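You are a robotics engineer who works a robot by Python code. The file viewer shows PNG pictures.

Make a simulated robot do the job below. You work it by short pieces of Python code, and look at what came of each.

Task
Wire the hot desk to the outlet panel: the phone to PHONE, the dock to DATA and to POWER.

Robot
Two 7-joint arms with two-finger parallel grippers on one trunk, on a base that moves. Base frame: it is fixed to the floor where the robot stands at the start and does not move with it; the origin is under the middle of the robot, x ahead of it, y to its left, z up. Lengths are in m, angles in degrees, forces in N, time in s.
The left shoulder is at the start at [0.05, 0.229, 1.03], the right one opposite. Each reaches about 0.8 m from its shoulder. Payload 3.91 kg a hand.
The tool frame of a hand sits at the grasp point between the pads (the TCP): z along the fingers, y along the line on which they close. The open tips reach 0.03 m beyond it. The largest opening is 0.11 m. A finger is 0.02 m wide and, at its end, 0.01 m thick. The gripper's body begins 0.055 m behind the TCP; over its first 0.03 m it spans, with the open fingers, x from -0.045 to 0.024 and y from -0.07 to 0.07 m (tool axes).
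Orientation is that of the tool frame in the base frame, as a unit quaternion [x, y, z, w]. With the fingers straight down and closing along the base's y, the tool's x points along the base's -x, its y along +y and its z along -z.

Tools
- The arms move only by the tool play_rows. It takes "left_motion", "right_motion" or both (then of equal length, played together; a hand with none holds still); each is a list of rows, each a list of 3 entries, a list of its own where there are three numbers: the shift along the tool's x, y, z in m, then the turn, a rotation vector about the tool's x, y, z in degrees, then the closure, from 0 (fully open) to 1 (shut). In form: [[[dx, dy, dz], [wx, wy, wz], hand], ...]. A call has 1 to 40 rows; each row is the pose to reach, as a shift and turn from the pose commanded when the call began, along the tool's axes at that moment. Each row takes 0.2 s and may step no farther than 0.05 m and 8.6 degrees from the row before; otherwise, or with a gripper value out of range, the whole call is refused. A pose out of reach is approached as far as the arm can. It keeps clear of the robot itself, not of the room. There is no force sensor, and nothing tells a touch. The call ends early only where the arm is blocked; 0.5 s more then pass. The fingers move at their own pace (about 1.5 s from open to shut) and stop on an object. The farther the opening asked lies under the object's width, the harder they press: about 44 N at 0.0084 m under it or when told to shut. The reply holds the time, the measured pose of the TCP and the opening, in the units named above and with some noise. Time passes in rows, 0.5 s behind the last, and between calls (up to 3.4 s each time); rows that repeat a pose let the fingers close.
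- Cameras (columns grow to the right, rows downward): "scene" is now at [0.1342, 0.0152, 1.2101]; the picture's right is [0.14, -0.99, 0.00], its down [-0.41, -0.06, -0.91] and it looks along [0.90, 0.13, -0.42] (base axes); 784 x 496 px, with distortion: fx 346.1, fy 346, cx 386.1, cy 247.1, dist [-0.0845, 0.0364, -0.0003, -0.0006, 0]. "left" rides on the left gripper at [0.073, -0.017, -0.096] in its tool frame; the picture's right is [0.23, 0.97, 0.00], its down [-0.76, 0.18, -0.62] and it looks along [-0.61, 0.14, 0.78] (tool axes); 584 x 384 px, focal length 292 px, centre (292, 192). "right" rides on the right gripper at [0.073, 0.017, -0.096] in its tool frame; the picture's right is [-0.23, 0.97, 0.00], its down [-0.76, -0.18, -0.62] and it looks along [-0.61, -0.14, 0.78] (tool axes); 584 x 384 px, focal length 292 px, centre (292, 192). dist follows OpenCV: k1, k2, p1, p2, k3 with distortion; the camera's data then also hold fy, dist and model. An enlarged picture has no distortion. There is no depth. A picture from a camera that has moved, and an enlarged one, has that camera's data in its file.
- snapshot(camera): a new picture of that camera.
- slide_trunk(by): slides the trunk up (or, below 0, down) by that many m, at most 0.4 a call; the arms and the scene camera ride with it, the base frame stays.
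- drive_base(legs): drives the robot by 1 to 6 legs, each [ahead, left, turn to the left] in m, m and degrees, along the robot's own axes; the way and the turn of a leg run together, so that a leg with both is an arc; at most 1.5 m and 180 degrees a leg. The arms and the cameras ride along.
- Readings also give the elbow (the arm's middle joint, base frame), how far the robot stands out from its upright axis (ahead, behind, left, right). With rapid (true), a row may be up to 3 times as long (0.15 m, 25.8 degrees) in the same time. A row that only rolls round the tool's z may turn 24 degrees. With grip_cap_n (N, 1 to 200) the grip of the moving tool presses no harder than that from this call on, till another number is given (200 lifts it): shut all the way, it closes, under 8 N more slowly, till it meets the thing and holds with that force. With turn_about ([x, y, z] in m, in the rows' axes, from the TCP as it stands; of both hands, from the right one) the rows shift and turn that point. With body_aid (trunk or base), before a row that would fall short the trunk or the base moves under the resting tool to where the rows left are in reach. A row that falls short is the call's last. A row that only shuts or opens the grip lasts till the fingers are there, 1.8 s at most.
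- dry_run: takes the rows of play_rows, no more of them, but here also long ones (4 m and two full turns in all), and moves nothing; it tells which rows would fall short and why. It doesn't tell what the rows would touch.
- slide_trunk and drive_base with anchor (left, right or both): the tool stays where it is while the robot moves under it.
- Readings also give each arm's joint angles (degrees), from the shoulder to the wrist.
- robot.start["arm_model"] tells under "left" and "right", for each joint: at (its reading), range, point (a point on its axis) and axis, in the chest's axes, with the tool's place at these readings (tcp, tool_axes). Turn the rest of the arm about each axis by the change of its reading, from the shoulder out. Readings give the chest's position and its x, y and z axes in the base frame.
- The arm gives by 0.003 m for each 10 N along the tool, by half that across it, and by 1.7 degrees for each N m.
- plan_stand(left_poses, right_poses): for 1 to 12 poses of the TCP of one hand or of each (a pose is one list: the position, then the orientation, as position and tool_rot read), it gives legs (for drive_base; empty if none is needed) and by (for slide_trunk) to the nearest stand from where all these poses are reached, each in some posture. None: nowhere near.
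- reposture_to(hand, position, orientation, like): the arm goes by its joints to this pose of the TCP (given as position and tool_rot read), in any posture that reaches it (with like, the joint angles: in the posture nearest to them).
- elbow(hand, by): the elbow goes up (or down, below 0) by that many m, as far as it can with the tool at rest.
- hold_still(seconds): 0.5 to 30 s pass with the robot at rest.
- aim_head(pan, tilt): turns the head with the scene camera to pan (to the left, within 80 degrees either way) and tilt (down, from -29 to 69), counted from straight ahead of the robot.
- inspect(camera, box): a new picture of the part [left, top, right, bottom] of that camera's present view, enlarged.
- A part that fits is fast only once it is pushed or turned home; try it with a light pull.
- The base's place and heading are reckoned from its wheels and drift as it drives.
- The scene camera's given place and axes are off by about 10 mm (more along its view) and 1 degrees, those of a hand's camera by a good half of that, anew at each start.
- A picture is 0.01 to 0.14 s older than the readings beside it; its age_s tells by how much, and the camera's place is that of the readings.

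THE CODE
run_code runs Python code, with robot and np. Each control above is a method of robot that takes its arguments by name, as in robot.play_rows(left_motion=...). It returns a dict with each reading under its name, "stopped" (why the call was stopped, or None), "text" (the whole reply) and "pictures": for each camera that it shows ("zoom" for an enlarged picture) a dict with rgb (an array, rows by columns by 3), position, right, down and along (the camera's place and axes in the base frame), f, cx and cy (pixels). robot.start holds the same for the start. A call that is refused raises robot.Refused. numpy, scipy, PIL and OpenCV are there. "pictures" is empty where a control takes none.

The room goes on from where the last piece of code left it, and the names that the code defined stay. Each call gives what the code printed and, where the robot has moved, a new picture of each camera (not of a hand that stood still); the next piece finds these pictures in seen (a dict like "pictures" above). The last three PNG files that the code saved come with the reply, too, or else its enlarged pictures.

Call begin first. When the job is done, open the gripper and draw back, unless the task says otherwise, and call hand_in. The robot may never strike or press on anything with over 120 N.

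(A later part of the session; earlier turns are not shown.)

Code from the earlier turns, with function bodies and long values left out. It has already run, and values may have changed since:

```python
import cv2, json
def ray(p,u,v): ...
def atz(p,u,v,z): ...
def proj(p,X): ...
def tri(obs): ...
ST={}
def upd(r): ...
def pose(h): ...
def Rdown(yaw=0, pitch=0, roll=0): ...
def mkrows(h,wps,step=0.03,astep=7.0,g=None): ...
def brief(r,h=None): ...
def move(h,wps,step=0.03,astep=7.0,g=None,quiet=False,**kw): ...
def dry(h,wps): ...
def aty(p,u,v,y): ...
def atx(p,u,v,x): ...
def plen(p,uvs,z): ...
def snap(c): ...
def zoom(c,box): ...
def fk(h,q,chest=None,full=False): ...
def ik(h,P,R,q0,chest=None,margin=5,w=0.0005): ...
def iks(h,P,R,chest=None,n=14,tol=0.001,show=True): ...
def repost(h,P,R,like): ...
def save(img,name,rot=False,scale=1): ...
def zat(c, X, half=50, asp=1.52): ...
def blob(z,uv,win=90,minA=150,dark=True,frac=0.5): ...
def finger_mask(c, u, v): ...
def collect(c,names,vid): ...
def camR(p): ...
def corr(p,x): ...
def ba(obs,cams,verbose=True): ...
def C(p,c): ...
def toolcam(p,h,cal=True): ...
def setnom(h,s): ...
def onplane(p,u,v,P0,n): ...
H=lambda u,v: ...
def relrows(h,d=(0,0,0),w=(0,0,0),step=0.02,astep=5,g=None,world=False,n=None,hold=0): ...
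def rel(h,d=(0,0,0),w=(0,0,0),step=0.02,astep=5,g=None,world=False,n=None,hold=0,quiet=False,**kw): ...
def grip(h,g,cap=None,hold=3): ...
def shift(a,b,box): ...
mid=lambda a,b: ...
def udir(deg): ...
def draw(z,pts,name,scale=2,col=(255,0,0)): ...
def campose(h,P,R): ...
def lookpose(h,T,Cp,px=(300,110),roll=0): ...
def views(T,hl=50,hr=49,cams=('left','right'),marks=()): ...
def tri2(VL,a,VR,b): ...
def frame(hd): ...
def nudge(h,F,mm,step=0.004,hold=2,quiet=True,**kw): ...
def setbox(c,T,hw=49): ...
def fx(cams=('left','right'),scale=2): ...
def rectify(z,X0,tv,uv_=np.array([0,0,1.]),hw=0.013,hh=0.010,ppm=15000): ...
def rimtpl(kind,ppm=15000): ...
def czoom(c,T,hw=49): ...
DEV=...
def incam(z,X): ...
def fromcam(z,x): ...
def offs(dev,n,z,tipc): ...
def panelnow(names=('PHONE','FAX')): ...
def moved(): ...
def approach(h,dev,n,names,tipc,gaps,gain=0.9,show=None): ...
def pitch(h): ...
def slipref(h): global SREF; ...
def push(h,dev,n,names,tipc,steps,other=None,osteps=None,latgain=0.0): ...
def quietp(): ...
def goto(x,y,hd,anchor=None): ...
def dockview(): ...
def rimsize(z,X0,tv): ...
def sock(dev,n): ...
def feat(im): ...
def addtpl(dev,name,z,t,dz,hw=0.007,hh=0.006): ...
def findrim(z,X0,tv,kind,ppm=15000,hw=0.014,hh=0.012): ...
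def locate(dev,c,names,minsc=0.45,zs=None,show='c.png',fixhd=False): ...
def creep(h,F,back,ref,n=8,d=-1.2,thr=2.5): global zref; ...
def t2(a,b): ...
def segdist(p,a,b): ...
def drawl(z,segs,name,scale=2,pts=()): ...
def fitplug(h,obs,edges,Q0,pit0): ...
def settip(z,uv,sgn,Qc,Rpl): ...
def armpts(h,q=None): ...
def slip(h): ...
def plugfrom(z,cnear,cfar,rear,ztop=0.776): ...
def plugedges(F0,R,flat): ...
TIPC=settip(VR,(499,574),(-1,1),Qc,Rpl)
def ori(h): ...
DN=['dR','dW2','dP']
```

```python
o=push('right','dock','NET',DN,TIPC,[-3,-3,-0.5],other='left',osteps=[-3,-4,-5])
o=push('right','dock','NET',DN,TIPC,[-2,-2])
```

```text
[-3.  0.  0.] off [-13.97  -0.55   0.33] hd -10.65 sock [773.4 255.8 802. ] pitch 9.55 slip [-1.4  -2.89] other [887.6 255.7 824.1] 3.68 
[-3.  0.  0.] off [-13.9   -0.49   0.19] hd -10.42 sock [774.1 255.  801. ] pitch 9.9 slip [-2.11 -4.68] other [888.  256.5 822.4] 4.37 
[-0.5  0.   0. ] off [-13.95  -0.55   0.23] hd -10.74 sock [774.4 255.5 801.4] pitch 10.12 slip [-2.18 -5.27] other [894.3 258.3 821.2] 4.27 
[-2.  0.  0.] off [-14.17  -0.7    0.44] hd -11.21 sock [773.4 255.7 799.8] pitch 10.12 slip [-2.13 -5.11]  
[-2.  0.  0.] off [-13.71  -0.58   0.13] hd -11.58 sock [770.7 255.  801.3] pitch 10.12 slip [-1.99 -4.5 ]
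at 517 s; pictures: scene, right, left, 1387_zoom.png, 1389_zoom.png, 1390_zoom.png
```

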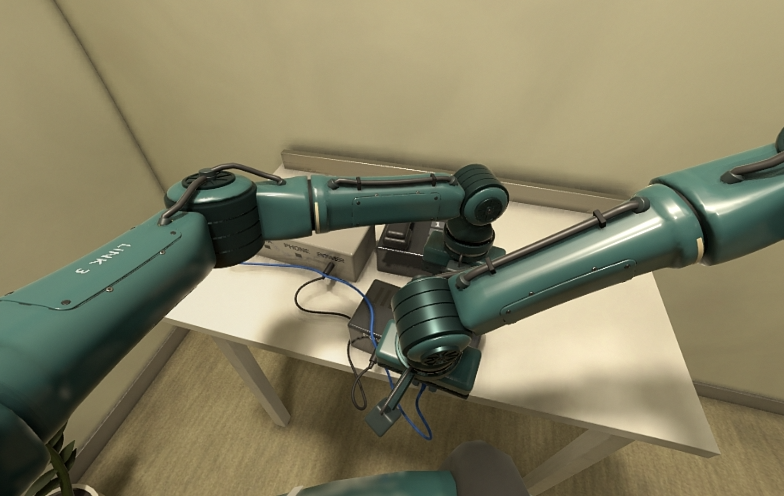

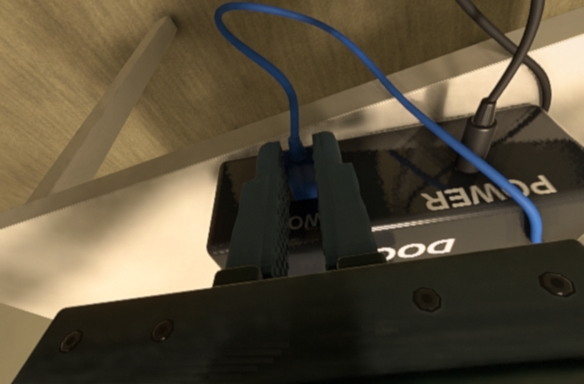

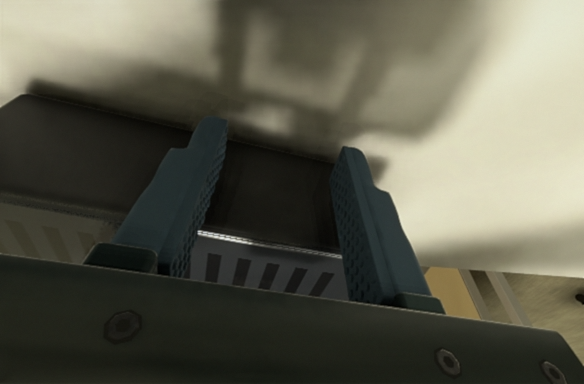

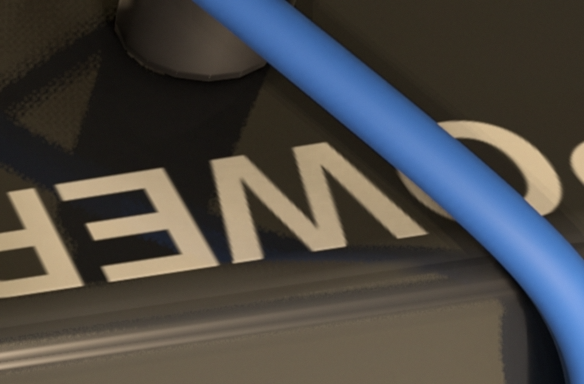

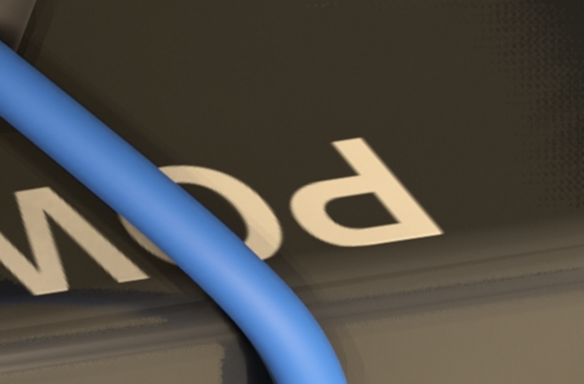

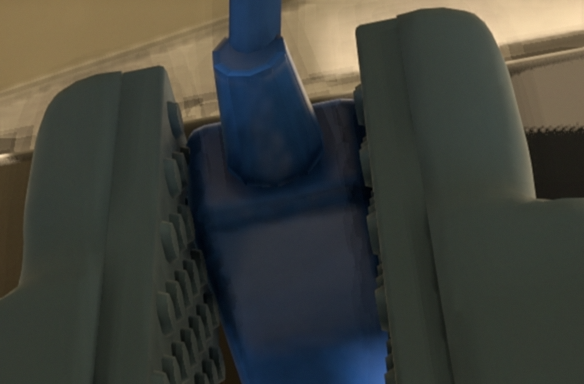

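```python
o=push('right','dock','NET',DN,TIPC,[2,2,1.5,-1.0])
print(sock('dock','NET'),sock('dock','DPOW'),DEV['dock']['hd'])
```

```text
[2. 0. 0.] off [-13.77  -0.6    0.23] hd -11.22 sock [768.8 265.4 800.4] pitch 9.79 slip [-1.34 -3.25]  
[2. 0. 0.] off [-13.53  -0.43   0.03] hd -10.56 sock [769.6 264.9 800.5] pitch 10.12 slip [-2.09 -4.6 ]  
[1.5 0.  0. ] off [-14.12  -0.65   0.41] hd -10.3 sock [771.9 267.1 802.6] pitch 10.01 slip [-2.08 -4.75]  
[-1.  0.  0.] off [-13.99  -0.56   0.29] hd -9.94 sock [771.6 265.8 800.6] pitch 10.11 slip [-2.03 -4.96]  
[0.8093 0.1056 0.8006] [0.8231 0.1843 0.8006] -9.941727610276482
at 520 s; pictures: scene, right, 1420_zoom.png, 1422_zoom.png, 1423_zoom.png
```

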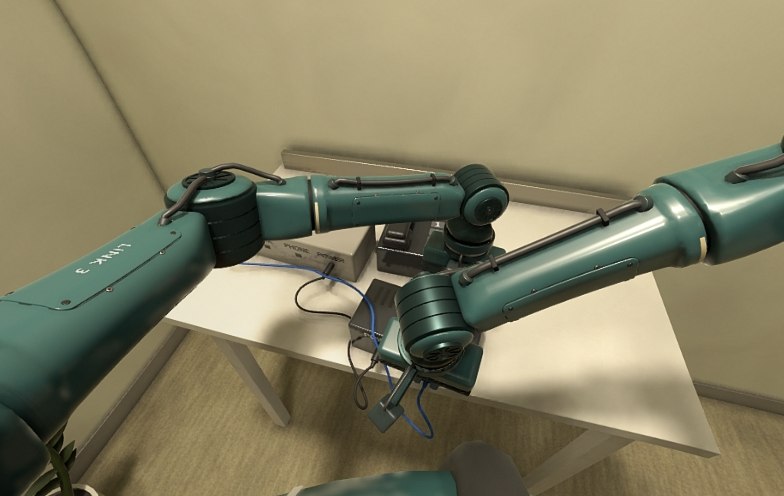

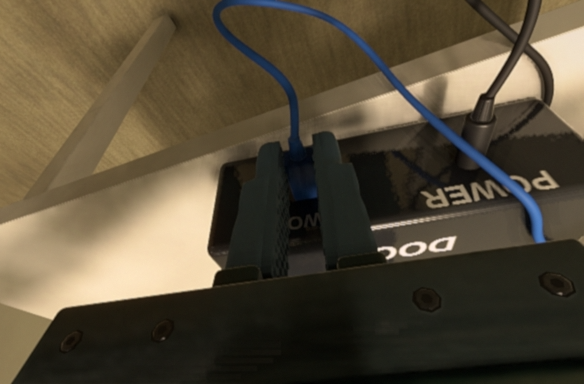

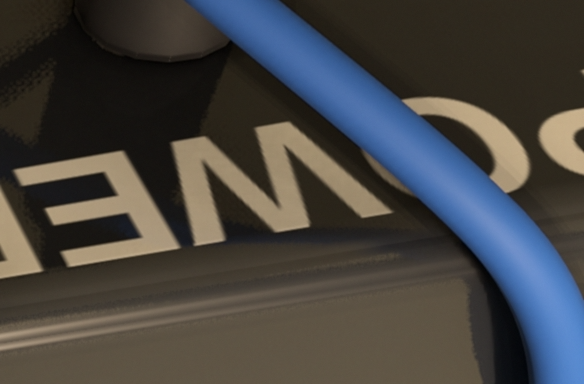

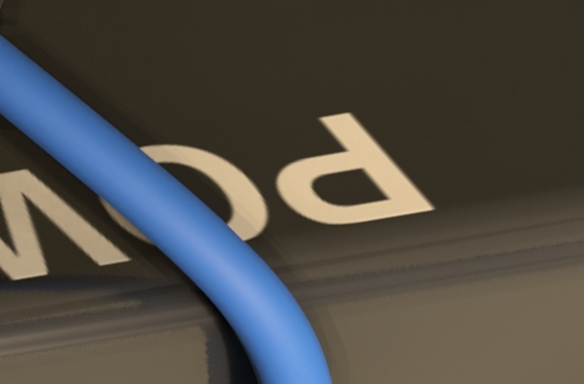

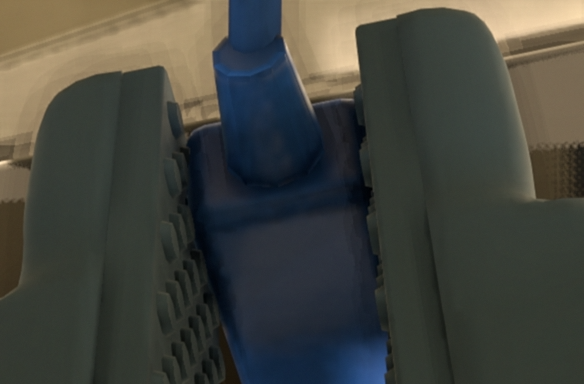

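```python
grip('right',0.73)
n_=udir(DEV['dock']['hd'])
rel('right',-n_*0.004+np.array([0,0,0.012]),world=True,step=0.006)
rel('right',-n_*0.008+np.array([0,0,0.045]),world=True,step=0.015)
rel('left',n_*0.004+np.array([0,0,0.012]),world=True,step=0.006)
rel('left',n_*0.0+np.array([0,0,0.09]),world=True,step=0.02)
z=czoom('right',sock('dock','NET')-n_*0.01,hw=70); draw(z,[sock('dock','NET')],'a.png')
print({k:v for k,v in ST.items() if k not in('text','pictures')})
```

```text
right [0.7827, 0.1099, 0.8237] [0.095, 0.992, -0.006, 0.087] w 0.0297 q [97.4, 5.1, -118.6, 113.2, 75.9, -66.4, 122.8] el [0.8109, -0.1432, 1.1551]
t 521.5 stopped None base [0.4506, 0.0953, -0.1] chest [0.4508, 0.097, 1.1252]
right [0.7808, 0.1103, 0.8353] [0.095, 0.992, -0.006, 0.087] w 0.0297 q [98.5, 5.4, -117.3, 114.3, 77.2, -67.4, 122.9] el [0.8117, -0.1445, 1.1621]
t 522.4 stopped None base [0.4506, 0.0953, -0.1] chest [0.4507, 0.097, 1.1252]
right [0.7722, 0.1116, 0.8819] [0.095, 0.992, -0.006, 0.087] w 0.0297 q [103.5, 6.7, -112.4, 117.7, 83.3, -70.5, 122.5] el [0.806, -0.1485, 1.1935]
t 523.8 stopped None base [0.4506, 0.0953, -0.1] chest [0.4508, 0.0975, 1.1269]
left [0.9306, 0.084, 0.8333] [0.995, -0.093, -0.038, -0.004] w 0.0494 q [75.6, 6.9, -88.2, 71.9, 79.8, -88.1, -125.7] el [0.8023, 0.344, 1.0464]
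t 524.8 stopped None base [0.4506, 0.0953, -0.1] chest [0.4508, 0.0975, 1.1269]
left [0.9297, 0.0838, 0.9242] [0.995, -0.093, -0.037, -0.003] w 0.0494 q [83.9, 7.6, -83.3, 75.5, 86.2, -96.5, -123.2] el [0.81, 0.3497, 1.0959]
t 526.3 stopped None base [0.4506, 0.0953, -0.1] chest [0.4511, 0.0973, 1.1272]
{'stopped': None, 'time_s': 526.3, 'left_position': [0.9297, 0.0838, 0.9242], 'left_tool_rot': [0.995, -0.093, -0.037, -0.003], 'left_grip_width': 0.0494, 'left_joint angles': [83.9, 7.6, -83.3, 75.5, 86.2, -96.5, -123.2], 'left_elbow': [0.81, 0.3497, 1.0959], 'right_position': [0.7723, 0.1117, 0.8817], 'right_tool_rot': [0.095, 0.992, -0.006, 0.087], 'right_grip_width': 0.0297, 'right_joint angles': [103.6, 6.7, -112.4, 117.7, 83.4, -70.5, 122.4], 'right_elbow': [0.806, -0.1485, 1.1935], 'trunk travel left (down, up)': [-0.348, 0.155], 'robot x, y, heading': [0.4506, 0.0953, -0.1], 'stands out': [0.588, 0.295, 0.312, 0.315], 'chest position': [0.4511, 0.0973, 1.1272], 'chest axes': [[1.0, 0.0021, 0.0], [-0.0021, 1.0, 0.0], [0.0, 0.0, 1.0]], 'head pan, tilt': [12.1, 46.1], "left joints allow a turn about the tool's z of": [40.0, -300.0], "right joints allow a turn about the tool's z of": [50.0, -290.0], 'stopped in leg 1': "the robot was blocked (the scanner: something stands in an arm's way); the commanded pose is now the measured one", 'left hand out of reach, approached as far as the arm can': 'row 2 (row 2: joint 5 at its end (1 is at the shoulder); short by 0.009 m and 4.0 degrees)', 'right hand out of reach, approached as far as the arm can': 'row 8 (row 8: joint 7 at its end (1 is at the shoulder); short by 0.008 m and 4.0 degrees)'}
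at 526 s; pictures: scene, right, left, a.png
```

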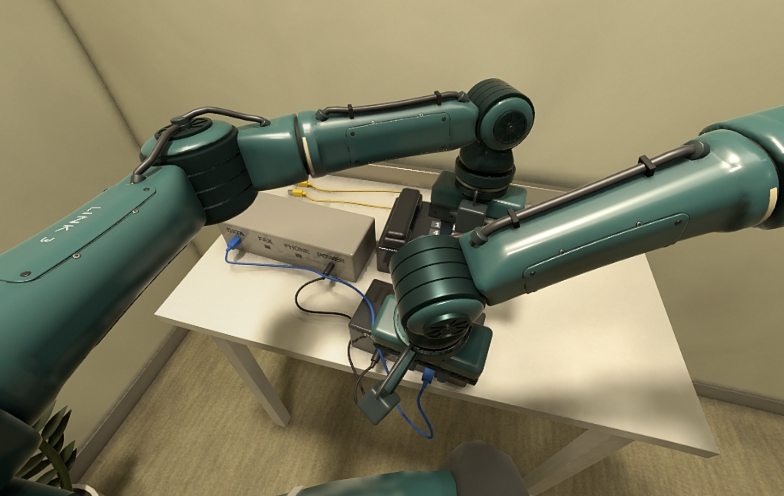

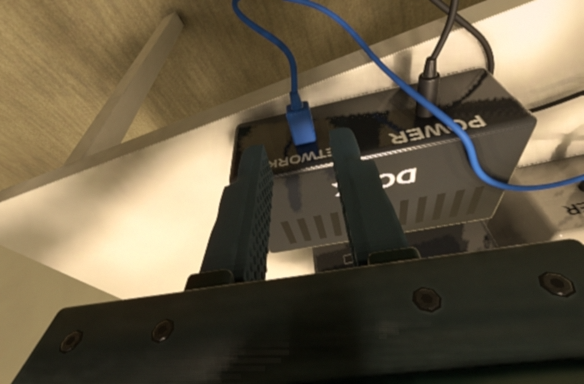

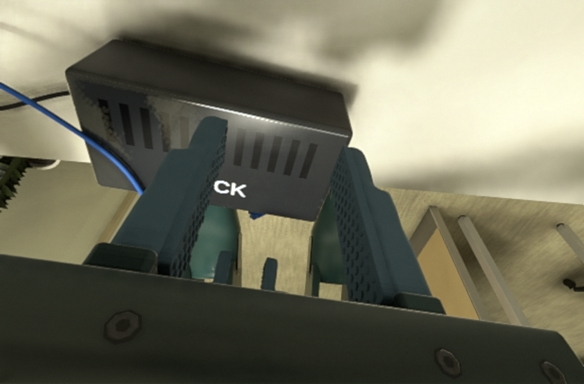

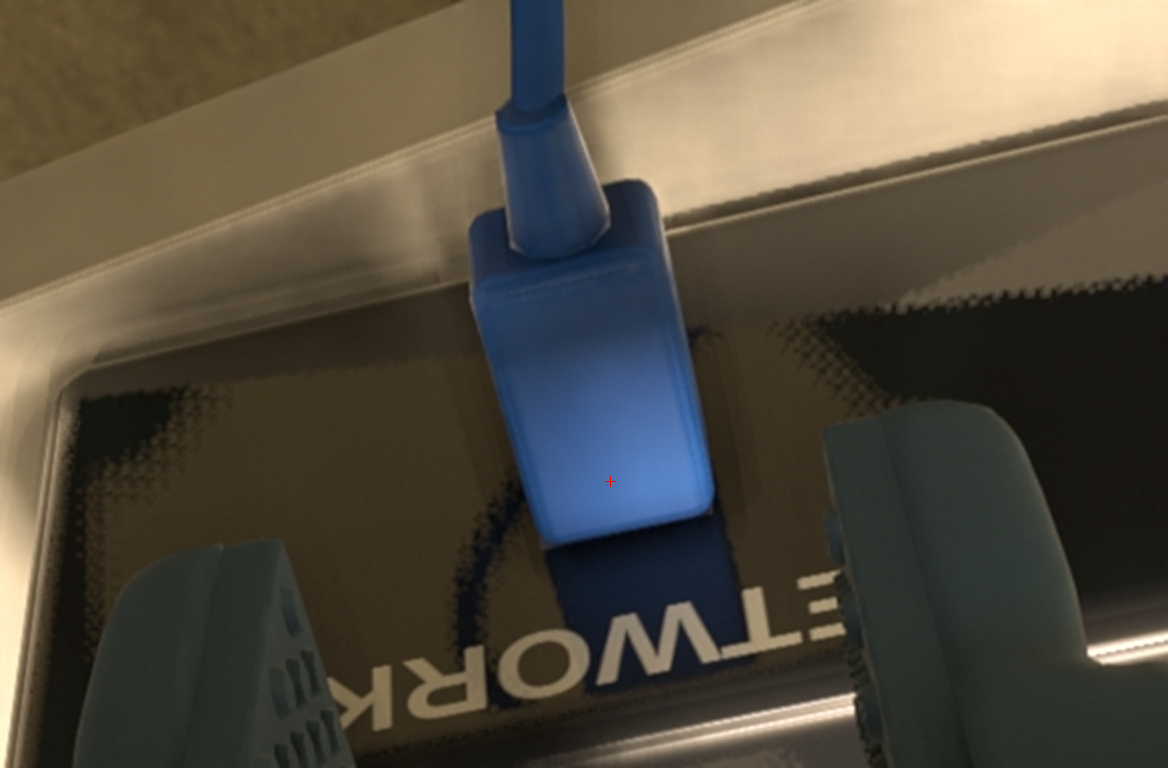

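```python
print(DEV)
Pl,Rl=pose('left'); print(ori('left'))
wl=[(np.array([0.95,0.14,1.0]),Rdown(-190,4)),(np.array([0.97,0.32,1.03]),Rdown(-150,4)),(np.array([0.97,0.45,1.03]),Rdown(-90,4)),(np.array([0.95,0.52,1.02]),Rdown(-40,4))]
print(dry('left',wl))
```

```text
{'panel': {'o': array([0.9654, 0.3104, 0.8014]), 'hd': np.float64(-7.2421356019401815), 's': {'POWER': (0, 'dc'), 'PHONE': (0.0703, 'rj'), 'FAX': (0.1406, 'rj'), 'DATA': (0.2109, 'rj')}, 'res': np.float64(3.3201786209247075e-08), 'used': ['PHONE', 'FAX']}, 'dock': {'o': array([0.8093, 0.1056, 0.8006]), 'hd': np.float64(-9.941727610276482), 's': {'NET': (0, 'rj'), 'DPOW': (0.0799, 'dc'), 'dN': (0.021, 'dN', 0.0185), 'dK': (-0.016, 'dK', 0.0185), 'dP': (0.0999, 'dP', 0.018), 'dR': (0.059899999999999995, 'dR', 0.018), 'dW': (-0.003, 'dW', 0.0185), 'dW2': (0.0799, 'dW2', 0.018)}, 'res': np.float64(0.1270606467237485), 'used': ['dR', 'dW2', 'dP']}}
yaw 169.32 roll 0.05 pitch 4.25
every row is in reach
{'stopped': None, 'text': 'every row is in reach', 'every row is in reach': '', 'pictures': {}}
at 526 s; pictures: scene
```

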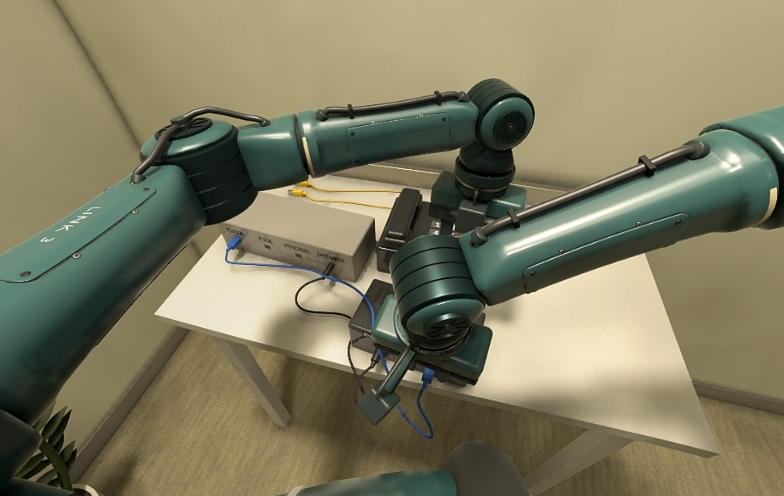

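```python
wl=[(np.array([0.95,0.14,1.0]),Rdown(-190,4)),(np.array([1.0,0.32,1.03]),Rdown(-140,4)),(np.array([1.02,0.45,1.03]),Rdown(-60,4)),(np.array([1.02,0.47,1.02]),Rdown(-10,4))]
move('left',wl,astep=8)
move('right',[(np.array([0.78,0.11,0.93]),None),(np.array([0.93,0.095,0.92]),Rdown(-2.3,10)),(np.array([0.94,0.092,0.885]),Rdown(-2.3,10))],g=0.5)
L0=np.array([0.9914,0.0915,0.7995])
z=czoom('right',L0+[0,0,0.005],hw=70); draw(z,[L0],'a.png')
```

```text
left [1.0187, 0.4708, 1.0195] [0.088, 0.995, -0.005, 0.038] w 0.0494 q [92.6, 48.1, -77.2, 66.4, 85.2, -99.9, 7.8] el [0.7199, 0.5432, 1.1379]
t 532.5 stopped None base [0.4506, 0.0953, -0.1] chest [0.4504, 0.0975, 1.1239]
right [0.9396, 0.093, 0.8883] [0.018, 0.996, -0.002, 0.088] w 0.0544 q [99.0, 11.4, -110.4, 88.0, 89.5, -69.8, 78.9] el [0.8053, -0.1724, 1.164]
t 535.0 stopped None base [0.4506, 0.0953, -0.1] chest [0.4504, 0.0975, 1.1244]
at 535 s; pictures: scene, right, left, a.png
```

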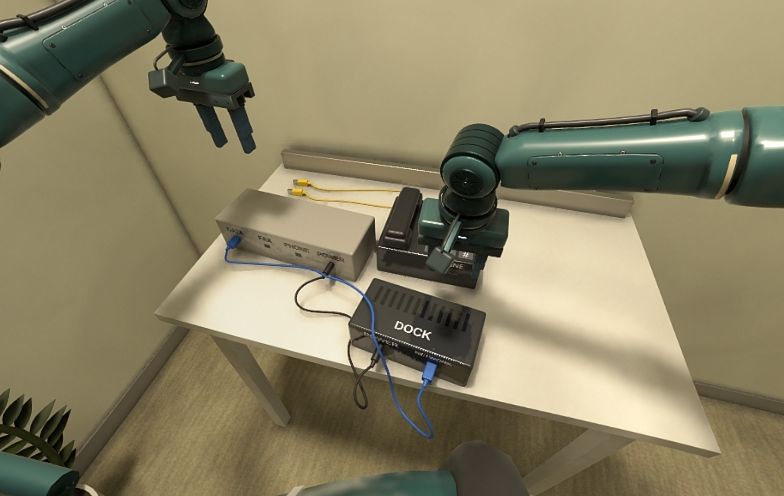

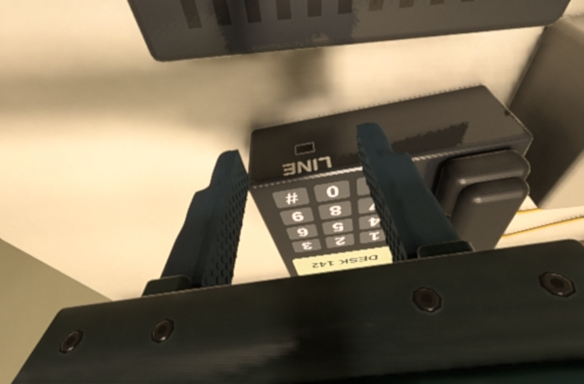

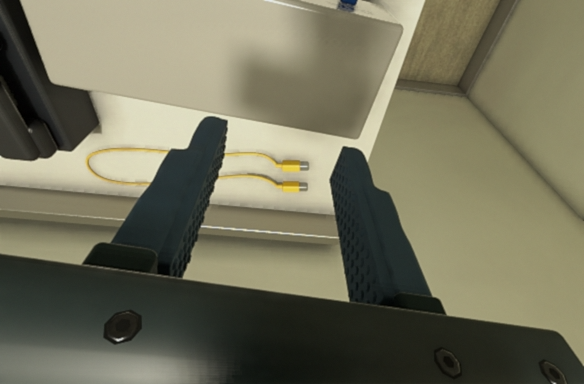

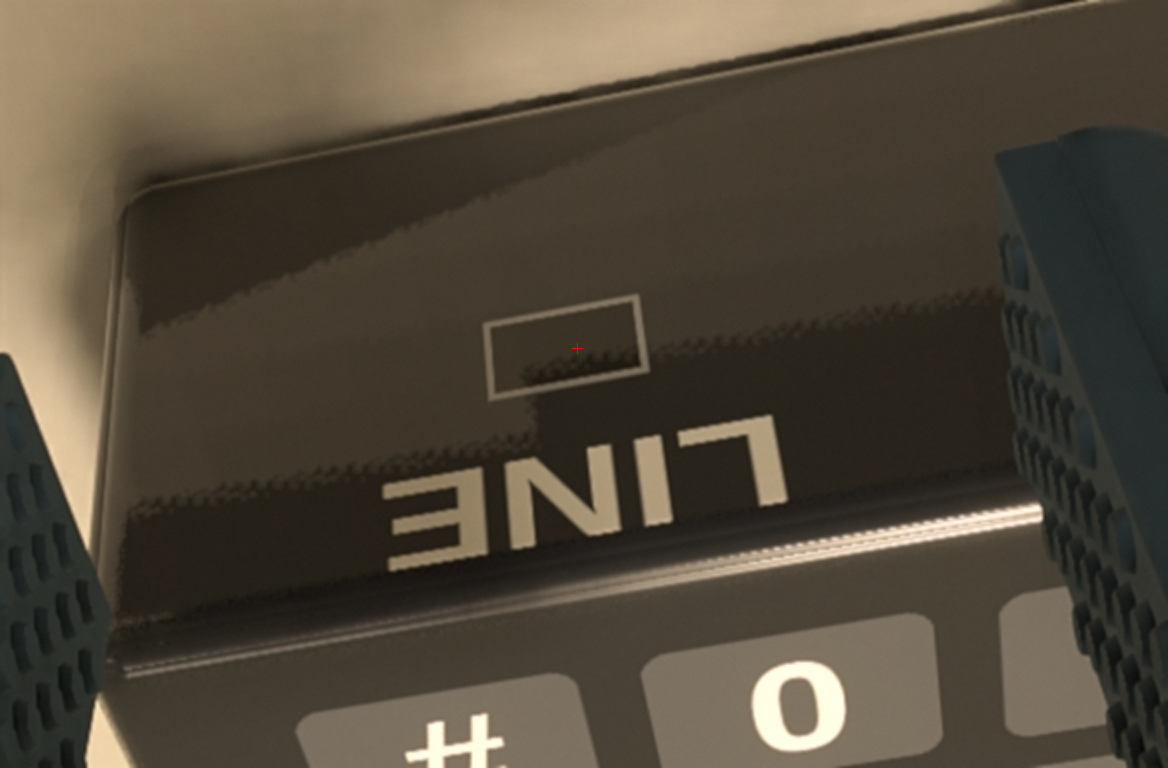

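```python
LV=[]
def lview():
    z=czoom('right',L0+[0,0,0.005]); p=C(snap('right'),'right')
    X,sc,vis=findrim(z,L0,udir(-2.3+90),'rj'); print(X,sc); LV.append((z,proj(z,X),p)); return vis
vs=[lview()]
move('right',[(np.array([0.945,0.13,0.90]),Rdown(-22,10))],g=0.2,quiet=True); upd(robot.hold_still(seconds=0.5)); vs.append(lview())
move('right',[(np.array([0.945,0.05,0.885]),Rdown(20,10))],quiet=True); upd(robot.hold_still(seconds=0.5)); vs.append(lview())
move('right',[(np.array([0.955,0.092,0.86]),Rdown(-2.3,10))],quiet=True); upd(robot.hold_still(seconds=0.5)); vs.append(lview())
save(np.hstack(vs),'c.png')
```

```text
[0.9914 0.0904 0.799 ] 0.7701922059059143
[0.9913 0.0893 0.7992] 0.8757208585739136
[0.9913 0.09   0.8019] 0.8038223385810852
[0.9913 0.089  0.8   ] 0.773851215839386
at 540 s; pictures: scene, right, c.png
```

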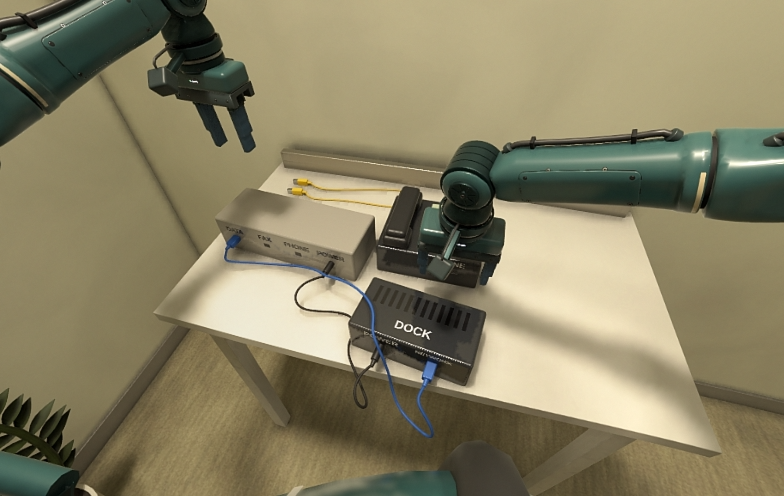

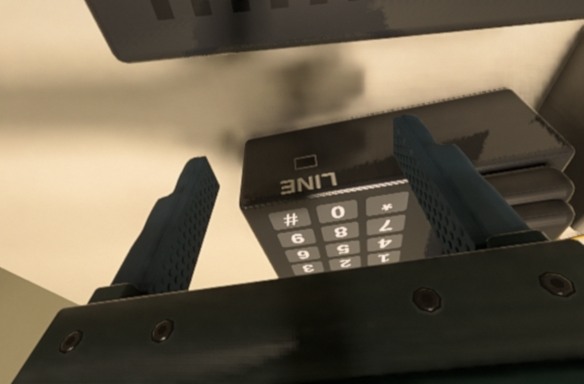

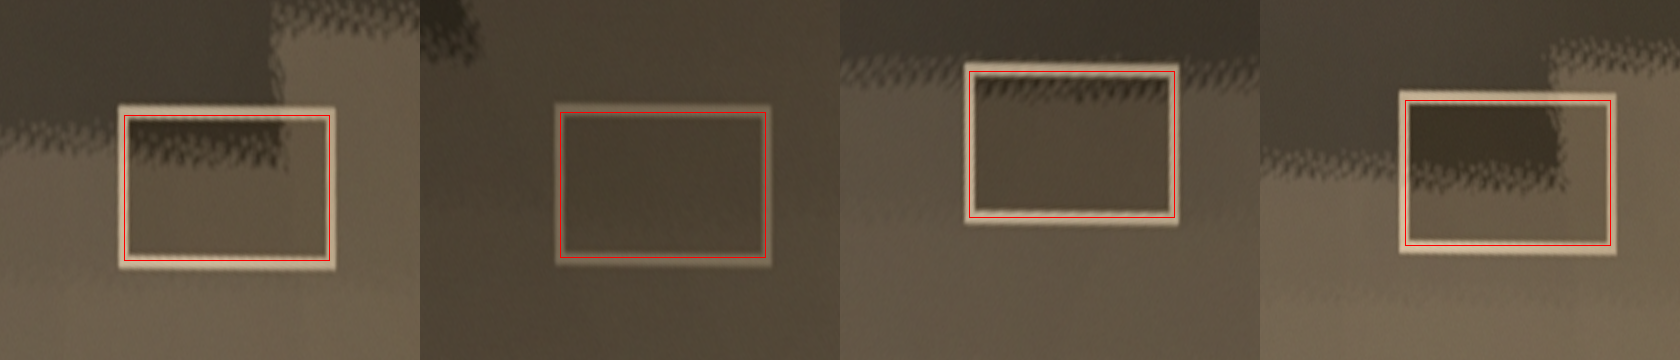

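```python
X,res=tri([(z,*uv) for z,uv,p in LV]); print(X,np.array(res)*1000)
L1=X.copy()
zw=czoom('right',L1+[0,0.04,0],hw=190)
def widerect(z,X,hd,t0,t1,z0,z1,ppm=5000):
    return rectify(z,X+udir(hd+90)*(t0+t1)/2+[0,0,(z0+z1)/2],udir(hd+90),hw=(t1-t0)/2,hh=(z1-z0)/2,ppm=ppm)
ims=[]
for hd_ in (-2.3,-3.5):
    im=widerect(zw,L1,hd_,-0.06,0.16,-0.045,0.035).copy()
    for zz in (0,-0.036,0.02): cv2.line(im,(0,int((0.035-zz)*5000)),(im.shape[1],int((0.035-zz)*5000)),(255,0,0),1)
    ims.append(im)
save(np.vstack(ims),'a.png')
```

```text
[0.9904 0.09   0.8012] [0.8962 0.4193 1.1966 0.8497]
at 540 s; pictures: a.png
```

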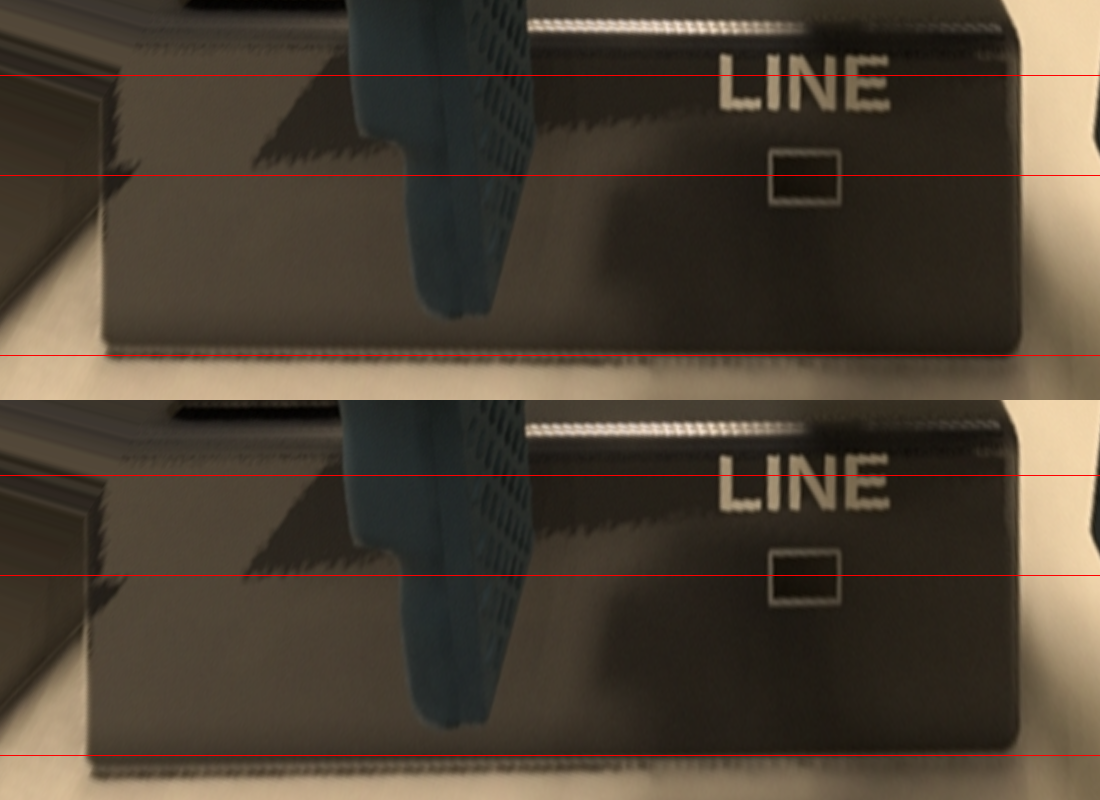

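```python
z=LV[-1][0]
X,sc,vis=findrim(z,L1,udir(-2.75+90),'rj'); print(X)
DEV['phone']={'o':X.copy(),'hd':-2.75,'s':{'LINE':(0,'rj')}}
ims=[addtpl('phone','pN',z,-0.001,0.0184,hw=0.007,hh=0.007),addtpl('phone','pE',z,-0.0136,0.0184,hw=0.007,hh=0.007),addtpl('phone','pL',z,0.012,0.0184,hw=0.007,hh=0.007)]
PHONE0=(X.copy(),-2.75)
save(np.hstack(ims),'c.png')
move('right',[(np.array([0.945,0.092,0.96]),Rdown(-2.3,10)),(np.array([0.89,0.37,0.96]),Rdown(-7.5,10))],g=0.3)
```

```text
[0.9904 0.0891 0.801 ]
right [0.9047, 0.2915, 0.9573] [0.051, 0.995, -0.007, 0.086] w 0.0769 q [93.6, -23.6, -90.6, 51.5, 84.0, -89.1, 81.0] el [0.7743, 0.0107, 1.1385]
t 543.5 stopped None base [0.4506, 0.0953, -0.1] chest [0.4509, 0.0951, 1.1244]
at 543 s; pictures: scene, right, c.png
```

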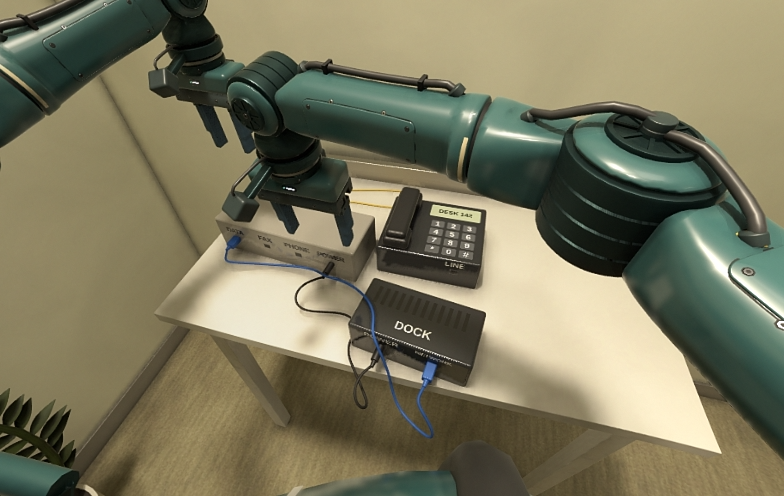

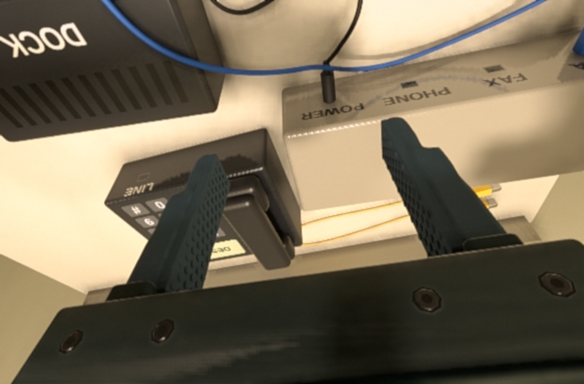

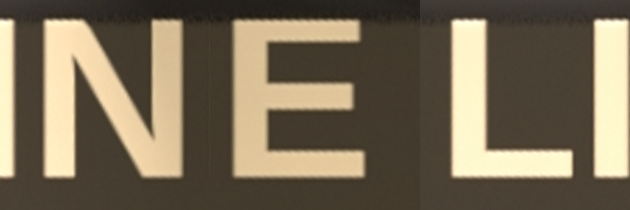

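```python
pr=C(zoom('right',[250,0,584,220]),'right')
move('right',[(np.array([0.86,0.10,0.98]),Rdown(-2.3,10))],quiet=True)
move('left',[(np.array([1.03,0.40,0.96]),Rdown(-8,-22))],g=0.0)
upd(robot.hold_still(seconds=0.5))
pl=C(snap('left'),'left')
def bluemask(p):
    a=p['rgb'].astype(int); return (a[...,2]-a[...,0]>25)&(a[...,2]-a[...,1]>15)
def trilead(p1,p2,mask=bluemask,zs=np.arange(0.76,0.87,0.0005),stepu=12):
    m1=mask(p1); m2=mask(p2); dt=cv2.distanceTransform((~m2).astype(np.uint8),cv2.DIST_L2,5); out=[]
    for u in range(2,m1.shape[1],stepu):
        vs=np.where(m1[:,u])[0]
        if len(vs)==0 or vs.max()-vs.min()>25: continue
        v=vs.mean(); ds=[]
        for zz in zs:
            q=proj(p2,atz(p1,u,v,zz)); i,j=int(round(q[1])),int(round(q[0]))
            ds.append(dt[i,j] if 0<=i<dt.shape[0] and 0<=j<dt.shape[1] else 99)
        ds=np.array(ds)
        if ds.min()<1: out.append(atz(p1,u,v,zs[ds<=ds.min()].mean()))
    return np.array(out)
BL=trilead(pr,pl); Fp=frame(DEV['panel']['hd'])
print(((BL-sock('panel','PHONE'))@Fp.T*1000).round(0))
```

```text
left [1.0285, 0.4006, 0.9592] [0.066, 0.979, 0.014, -0.194] w 0.11 q [90.1, 18.3, -84.2, 25.2, 84.1, -115.1, -1.2] el [0.8004, 0.4073, 1.123]
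t 546.6 stopped None base [0.4505, 0.0953, -0.1] chest [0.4505, 0.098, 1.1206]
[[-33. -72.   6.]
 [-31. -67.   7.]
 [-29. -61.   4.]
 [-26. -55.   2.]
 [-24. -49.  -1.]
 [-21. -43.  -4.]
 [-19. -37.  -6.]
 [-17. -30.  -9.]
 [-16. -24. -11.]
 [-15. -17. -14.]
 [-14. -11. -15.]
 [-13.  -4. -19.]
 [-13.   2. -20.]
 [-13.   9. -23.]
 [-13.  15. -23.]
 [-14.  22. -26.]
 [-14.  28. -26.]
 [-15.  33. -27.]
 [-16.  39. -28.]
 [-17.  45. -28.]
 [-19.  51. -28.]
 [-20.  56. -28.]
 [-21.  61. -28.]
 [-23.  66. -27.]
 [-25.  71. -27.]
 [-26.  75. -26.]
 [-28.  80. -26.]
 [-30.  84. -25.]
 [-32.  88. -24.]
 [-33.  93. -23.]
 [-36.  96. -22.]
 [-38.  99. -20.]
 [-30.  89.  42.]]
at 547 s; pictures: scene, right, left, 1463_zoom.png
```

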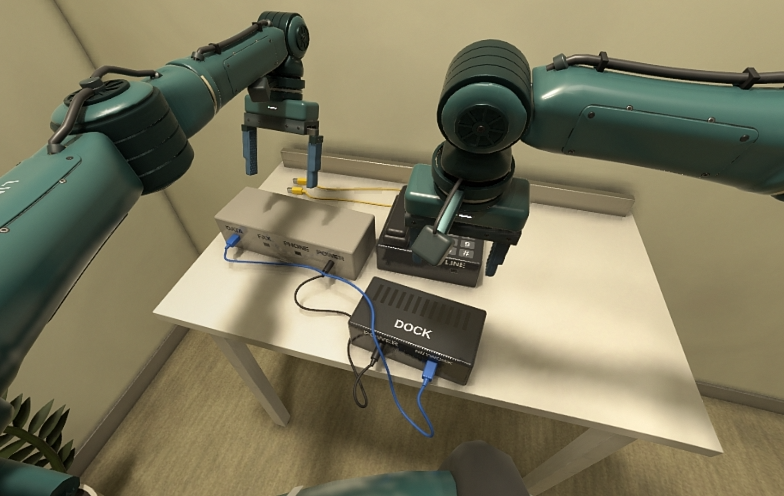

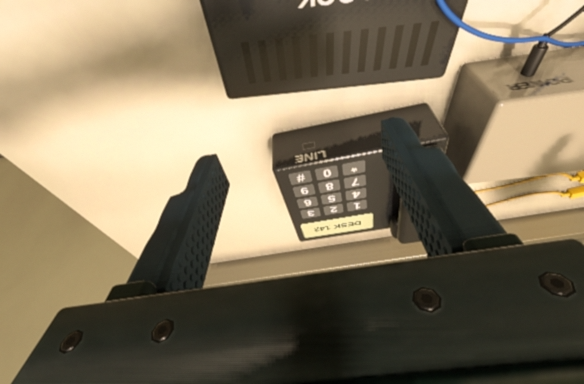

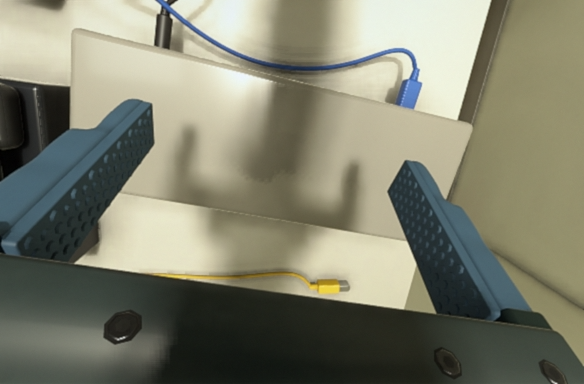

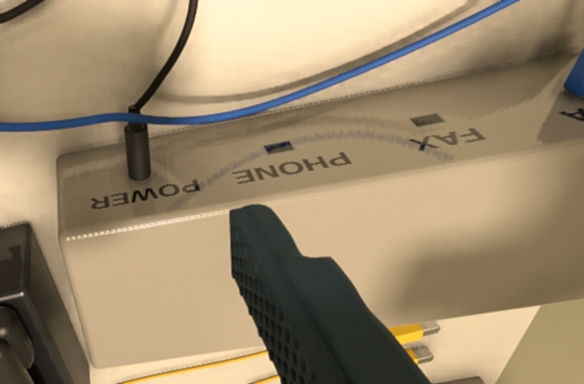

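```python
move('left',[(np.array([0.97,0.47,0.99]),Rdown(14,0))],g=0.4)
move('right',[(np.array([0.80,-0.02,1.0]),Rdown(5,10))],g=0.7)
upd(robot.aim_head(pan=0,tilt=69))
goto(0.51,0.18,-10)
```

```text
left [0.9708, 0.4686, 0.9921] [-0.123, 0.992, -0.002, 0.001] w 0.0657 q [87.6, 55.0, -75.8, 79.5, 86.3, -101.5, 37.8] el [0.6968, 0.5697, 1.1225]
t 548.6 stopped None base [0.4505, 0.0953, -0.1] chest [0.4516, 0.0972, 1.1262]
right [0.801, -0.0206, 0.9975] [-0.044, 0.995, 0.007, 0.09] w 0.0334 q [94.9, 41.7, -82.3, 130.5, 89.7, -94.4, 83.7] el [0.7434, -0.3239, 1.152]
t 550.0 stopped None base [0.4506, 0.0953, -0.1] chest [0.4516, 0.0972, 1.1273]
left [1.088, 0.4564, 0.9917] [-0.034, 0.999, 0.0, 0.001] w 0.0657 q [87.5, 54.9, -75.9, 79.3, 86.4, -101.4, 37.7] el [0.8292, 0.6031, 1.1232]
right [0.8337, 0.004, 0.9975] [0.04, 0.995, 0.0, 0.089] w 0.0334 q [94.9, 41.7, -82.3, 130.4, 89.9, -94.5, 83.2] el [0.7276, -0.2829, 1.1519]
t 552.8 stopped None base [0.5095, 0.1807, -9.8] chest [0.51, 0.1818, 1.127]
at 553 s; pictures: scene, right, left
```

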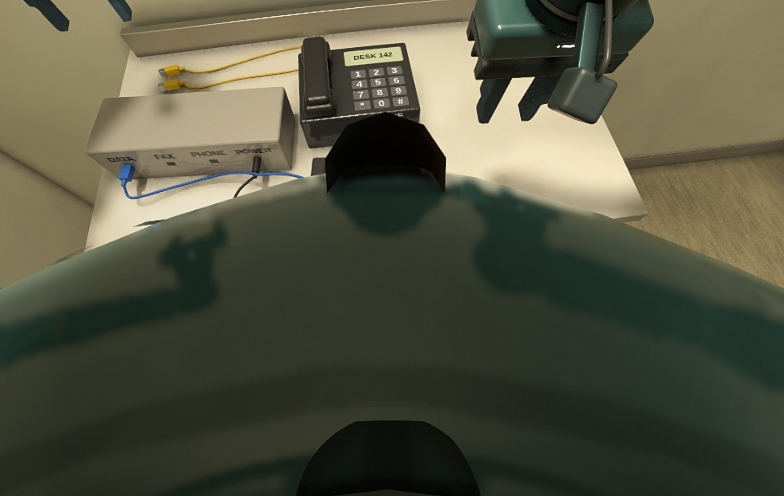

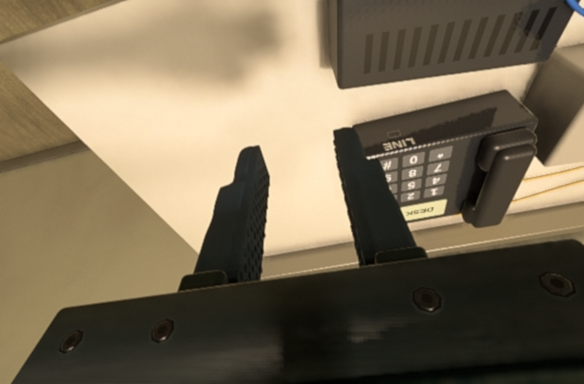

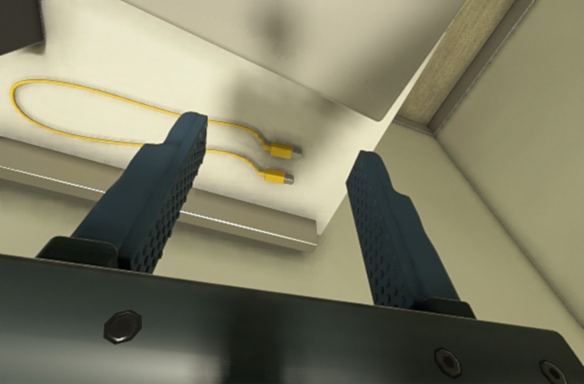

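```python
upd(robot.aim_head(pan=25,tilt=42))
w=[(np.array([0.84,-0.10,0.96]),Rdown(115,15))]
dry('right',w); move('right',w,g=0.0)
```

```text
every row is in reach
right [0.8404, -0.1001, 0.9599] [0.837, -0.532, -0.109, -0.07] w 0.1098 q [84.0, 61.8, -79.0, 116.8, 104.0, -91.1, -69.4] el [0.6335, -0.3422, 1.1106]
t 558.1 stopped None base [0.5098, 0.181, -9.8] chest [0.5102, 0.1828, 1.1224]
at 558 s; pictures: scene, right
```

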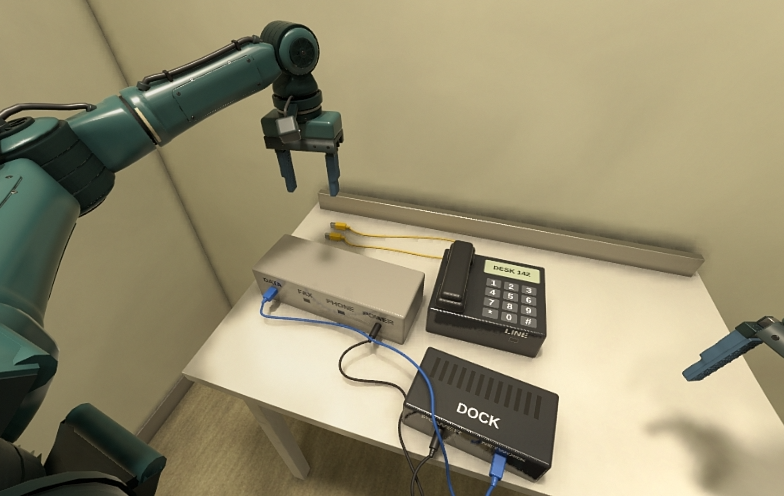

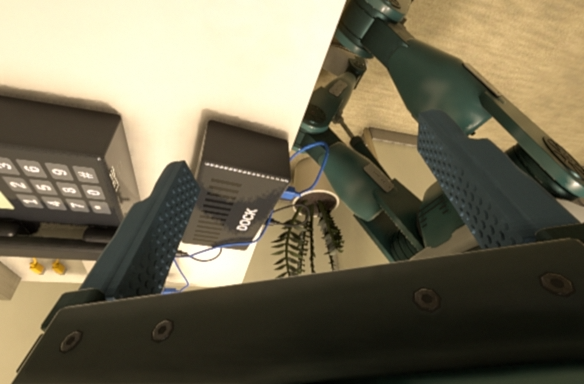

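```python
move('right',[(np.array([0.85,0.0,1.0]),Rdown(0,10))],g=0.7,astep=8)
goto(0.55,0.24,-18)
upd(robot.aim_head(pan=35,tilt=40))
p=C(snap('left'),'left')
Y1=np.array([1.193,0.485,0.770]);Y2=np.array([1.232,0.487,0.770])
print(proj(p,Y1),proj(p,Y2))
w=[(np.array([1.185,0.485,0.93]),Rdown(0,0)),(np.array([1.19,0.485,0.86]),Rdown(0,0))]
dry('left',w)
```

```text
right [0.8497, 0.0005, 1.0018] [0.002, 0.996, -0.002, 0.088] w 0.0332 q [96.1, 41.9, -83.2, 127.0, 90.3, -93.6, 75.4] el [0.7268, -0.2818, 1.1561]
t 561.4 stopped None base [0.5098, 0.181, -9.8] chest [0.5096, 0.1827, 1.1269]
left [1.1603, 0.4301, 0.9923] [0.038, 0.999, -0.001, 0.001] w 0.0657 q [88.0, 54.9, -76.5, 79.2, 86.7, -101.3, 37.7] el [0.9289, 0.6141, 1.123]
right [0.8596, 0.0132, 1.0017] [0.072, 0.993, -0.009, 0.088] w 0.0332 q [96.1, 42.0, -83.2, 127.1, 90.4, -93.5, 75.1] el [0.6984, -0.2502, 1.1521]
t 562.8 stopped None base [0.5501, 0.2447, -18.0] chest [0.5508, 0.2432, 1.1262]
[334.0946  88.334 ] [327.1829 122.5743]
every row is in reach
at 564 s; pictures: scene, right, left
```

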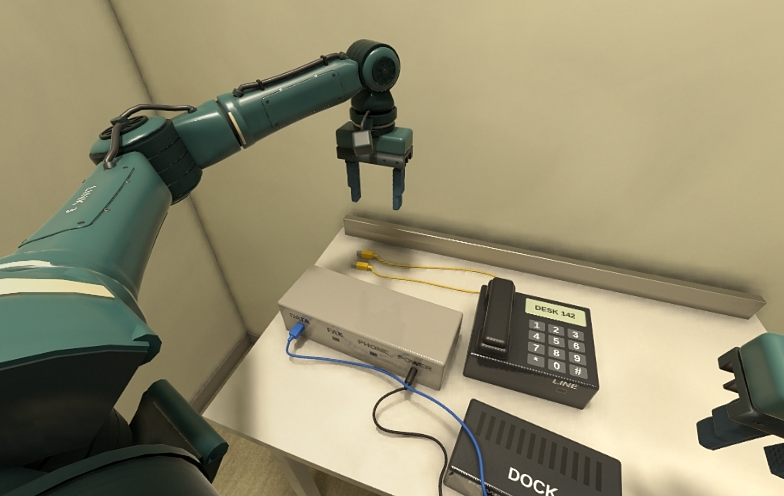

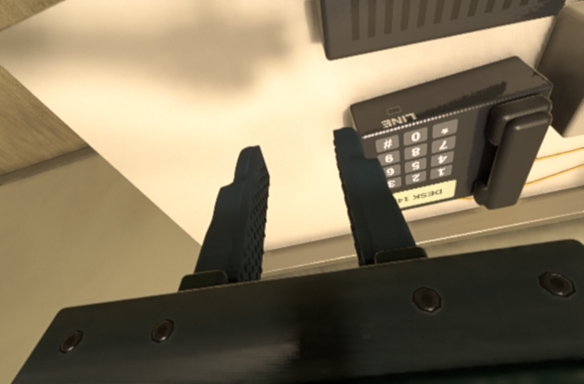

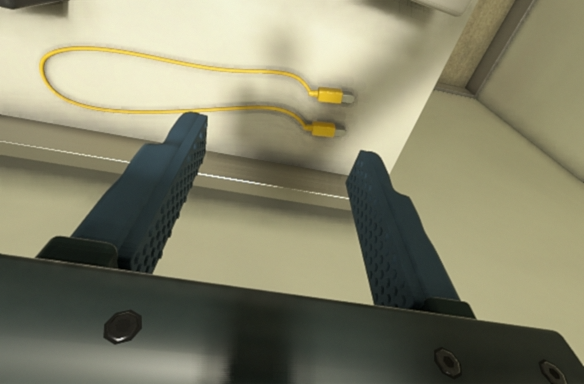

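```python
Y1=atz(p,334,96,0.772);Y2=atz(p,326,130,0.772); print(Y1,Y2)
move('left',[(np.array([1.185,0.485,0.93]),Rdown(0,0)),(np.array([1.195,0.485,0.855]),Rdown(0,0))],g=0.3)
upd(robot.hold_still(seconds=0.5))
zA=czoom('left',Y1,hw=49); draw(zA,[Y1],'a.png')
zB=czoom('left',Y2,hw=49); draw(zB,[Y2],'b.png')
```

```text
[1.2003 0.4866 0.772 ] [1.2403 0.4874 0.772 ]
left [1.1944, 0.4832, 0.8568] [0.001, 1.0, 0.0, 0.0] w 0.0767 q [73.7, 54.5, -77.9, 66.4, 81.8, -85.1, 29.4] el [0.9253, 0.6135, 1.0752]
t 565.6 stopped None base [0.5503, 0.245, -18.0] chest [0.551, 0.2436, 1.1262]
at 566 s; pictures: scene, left, a.png, b.png
```

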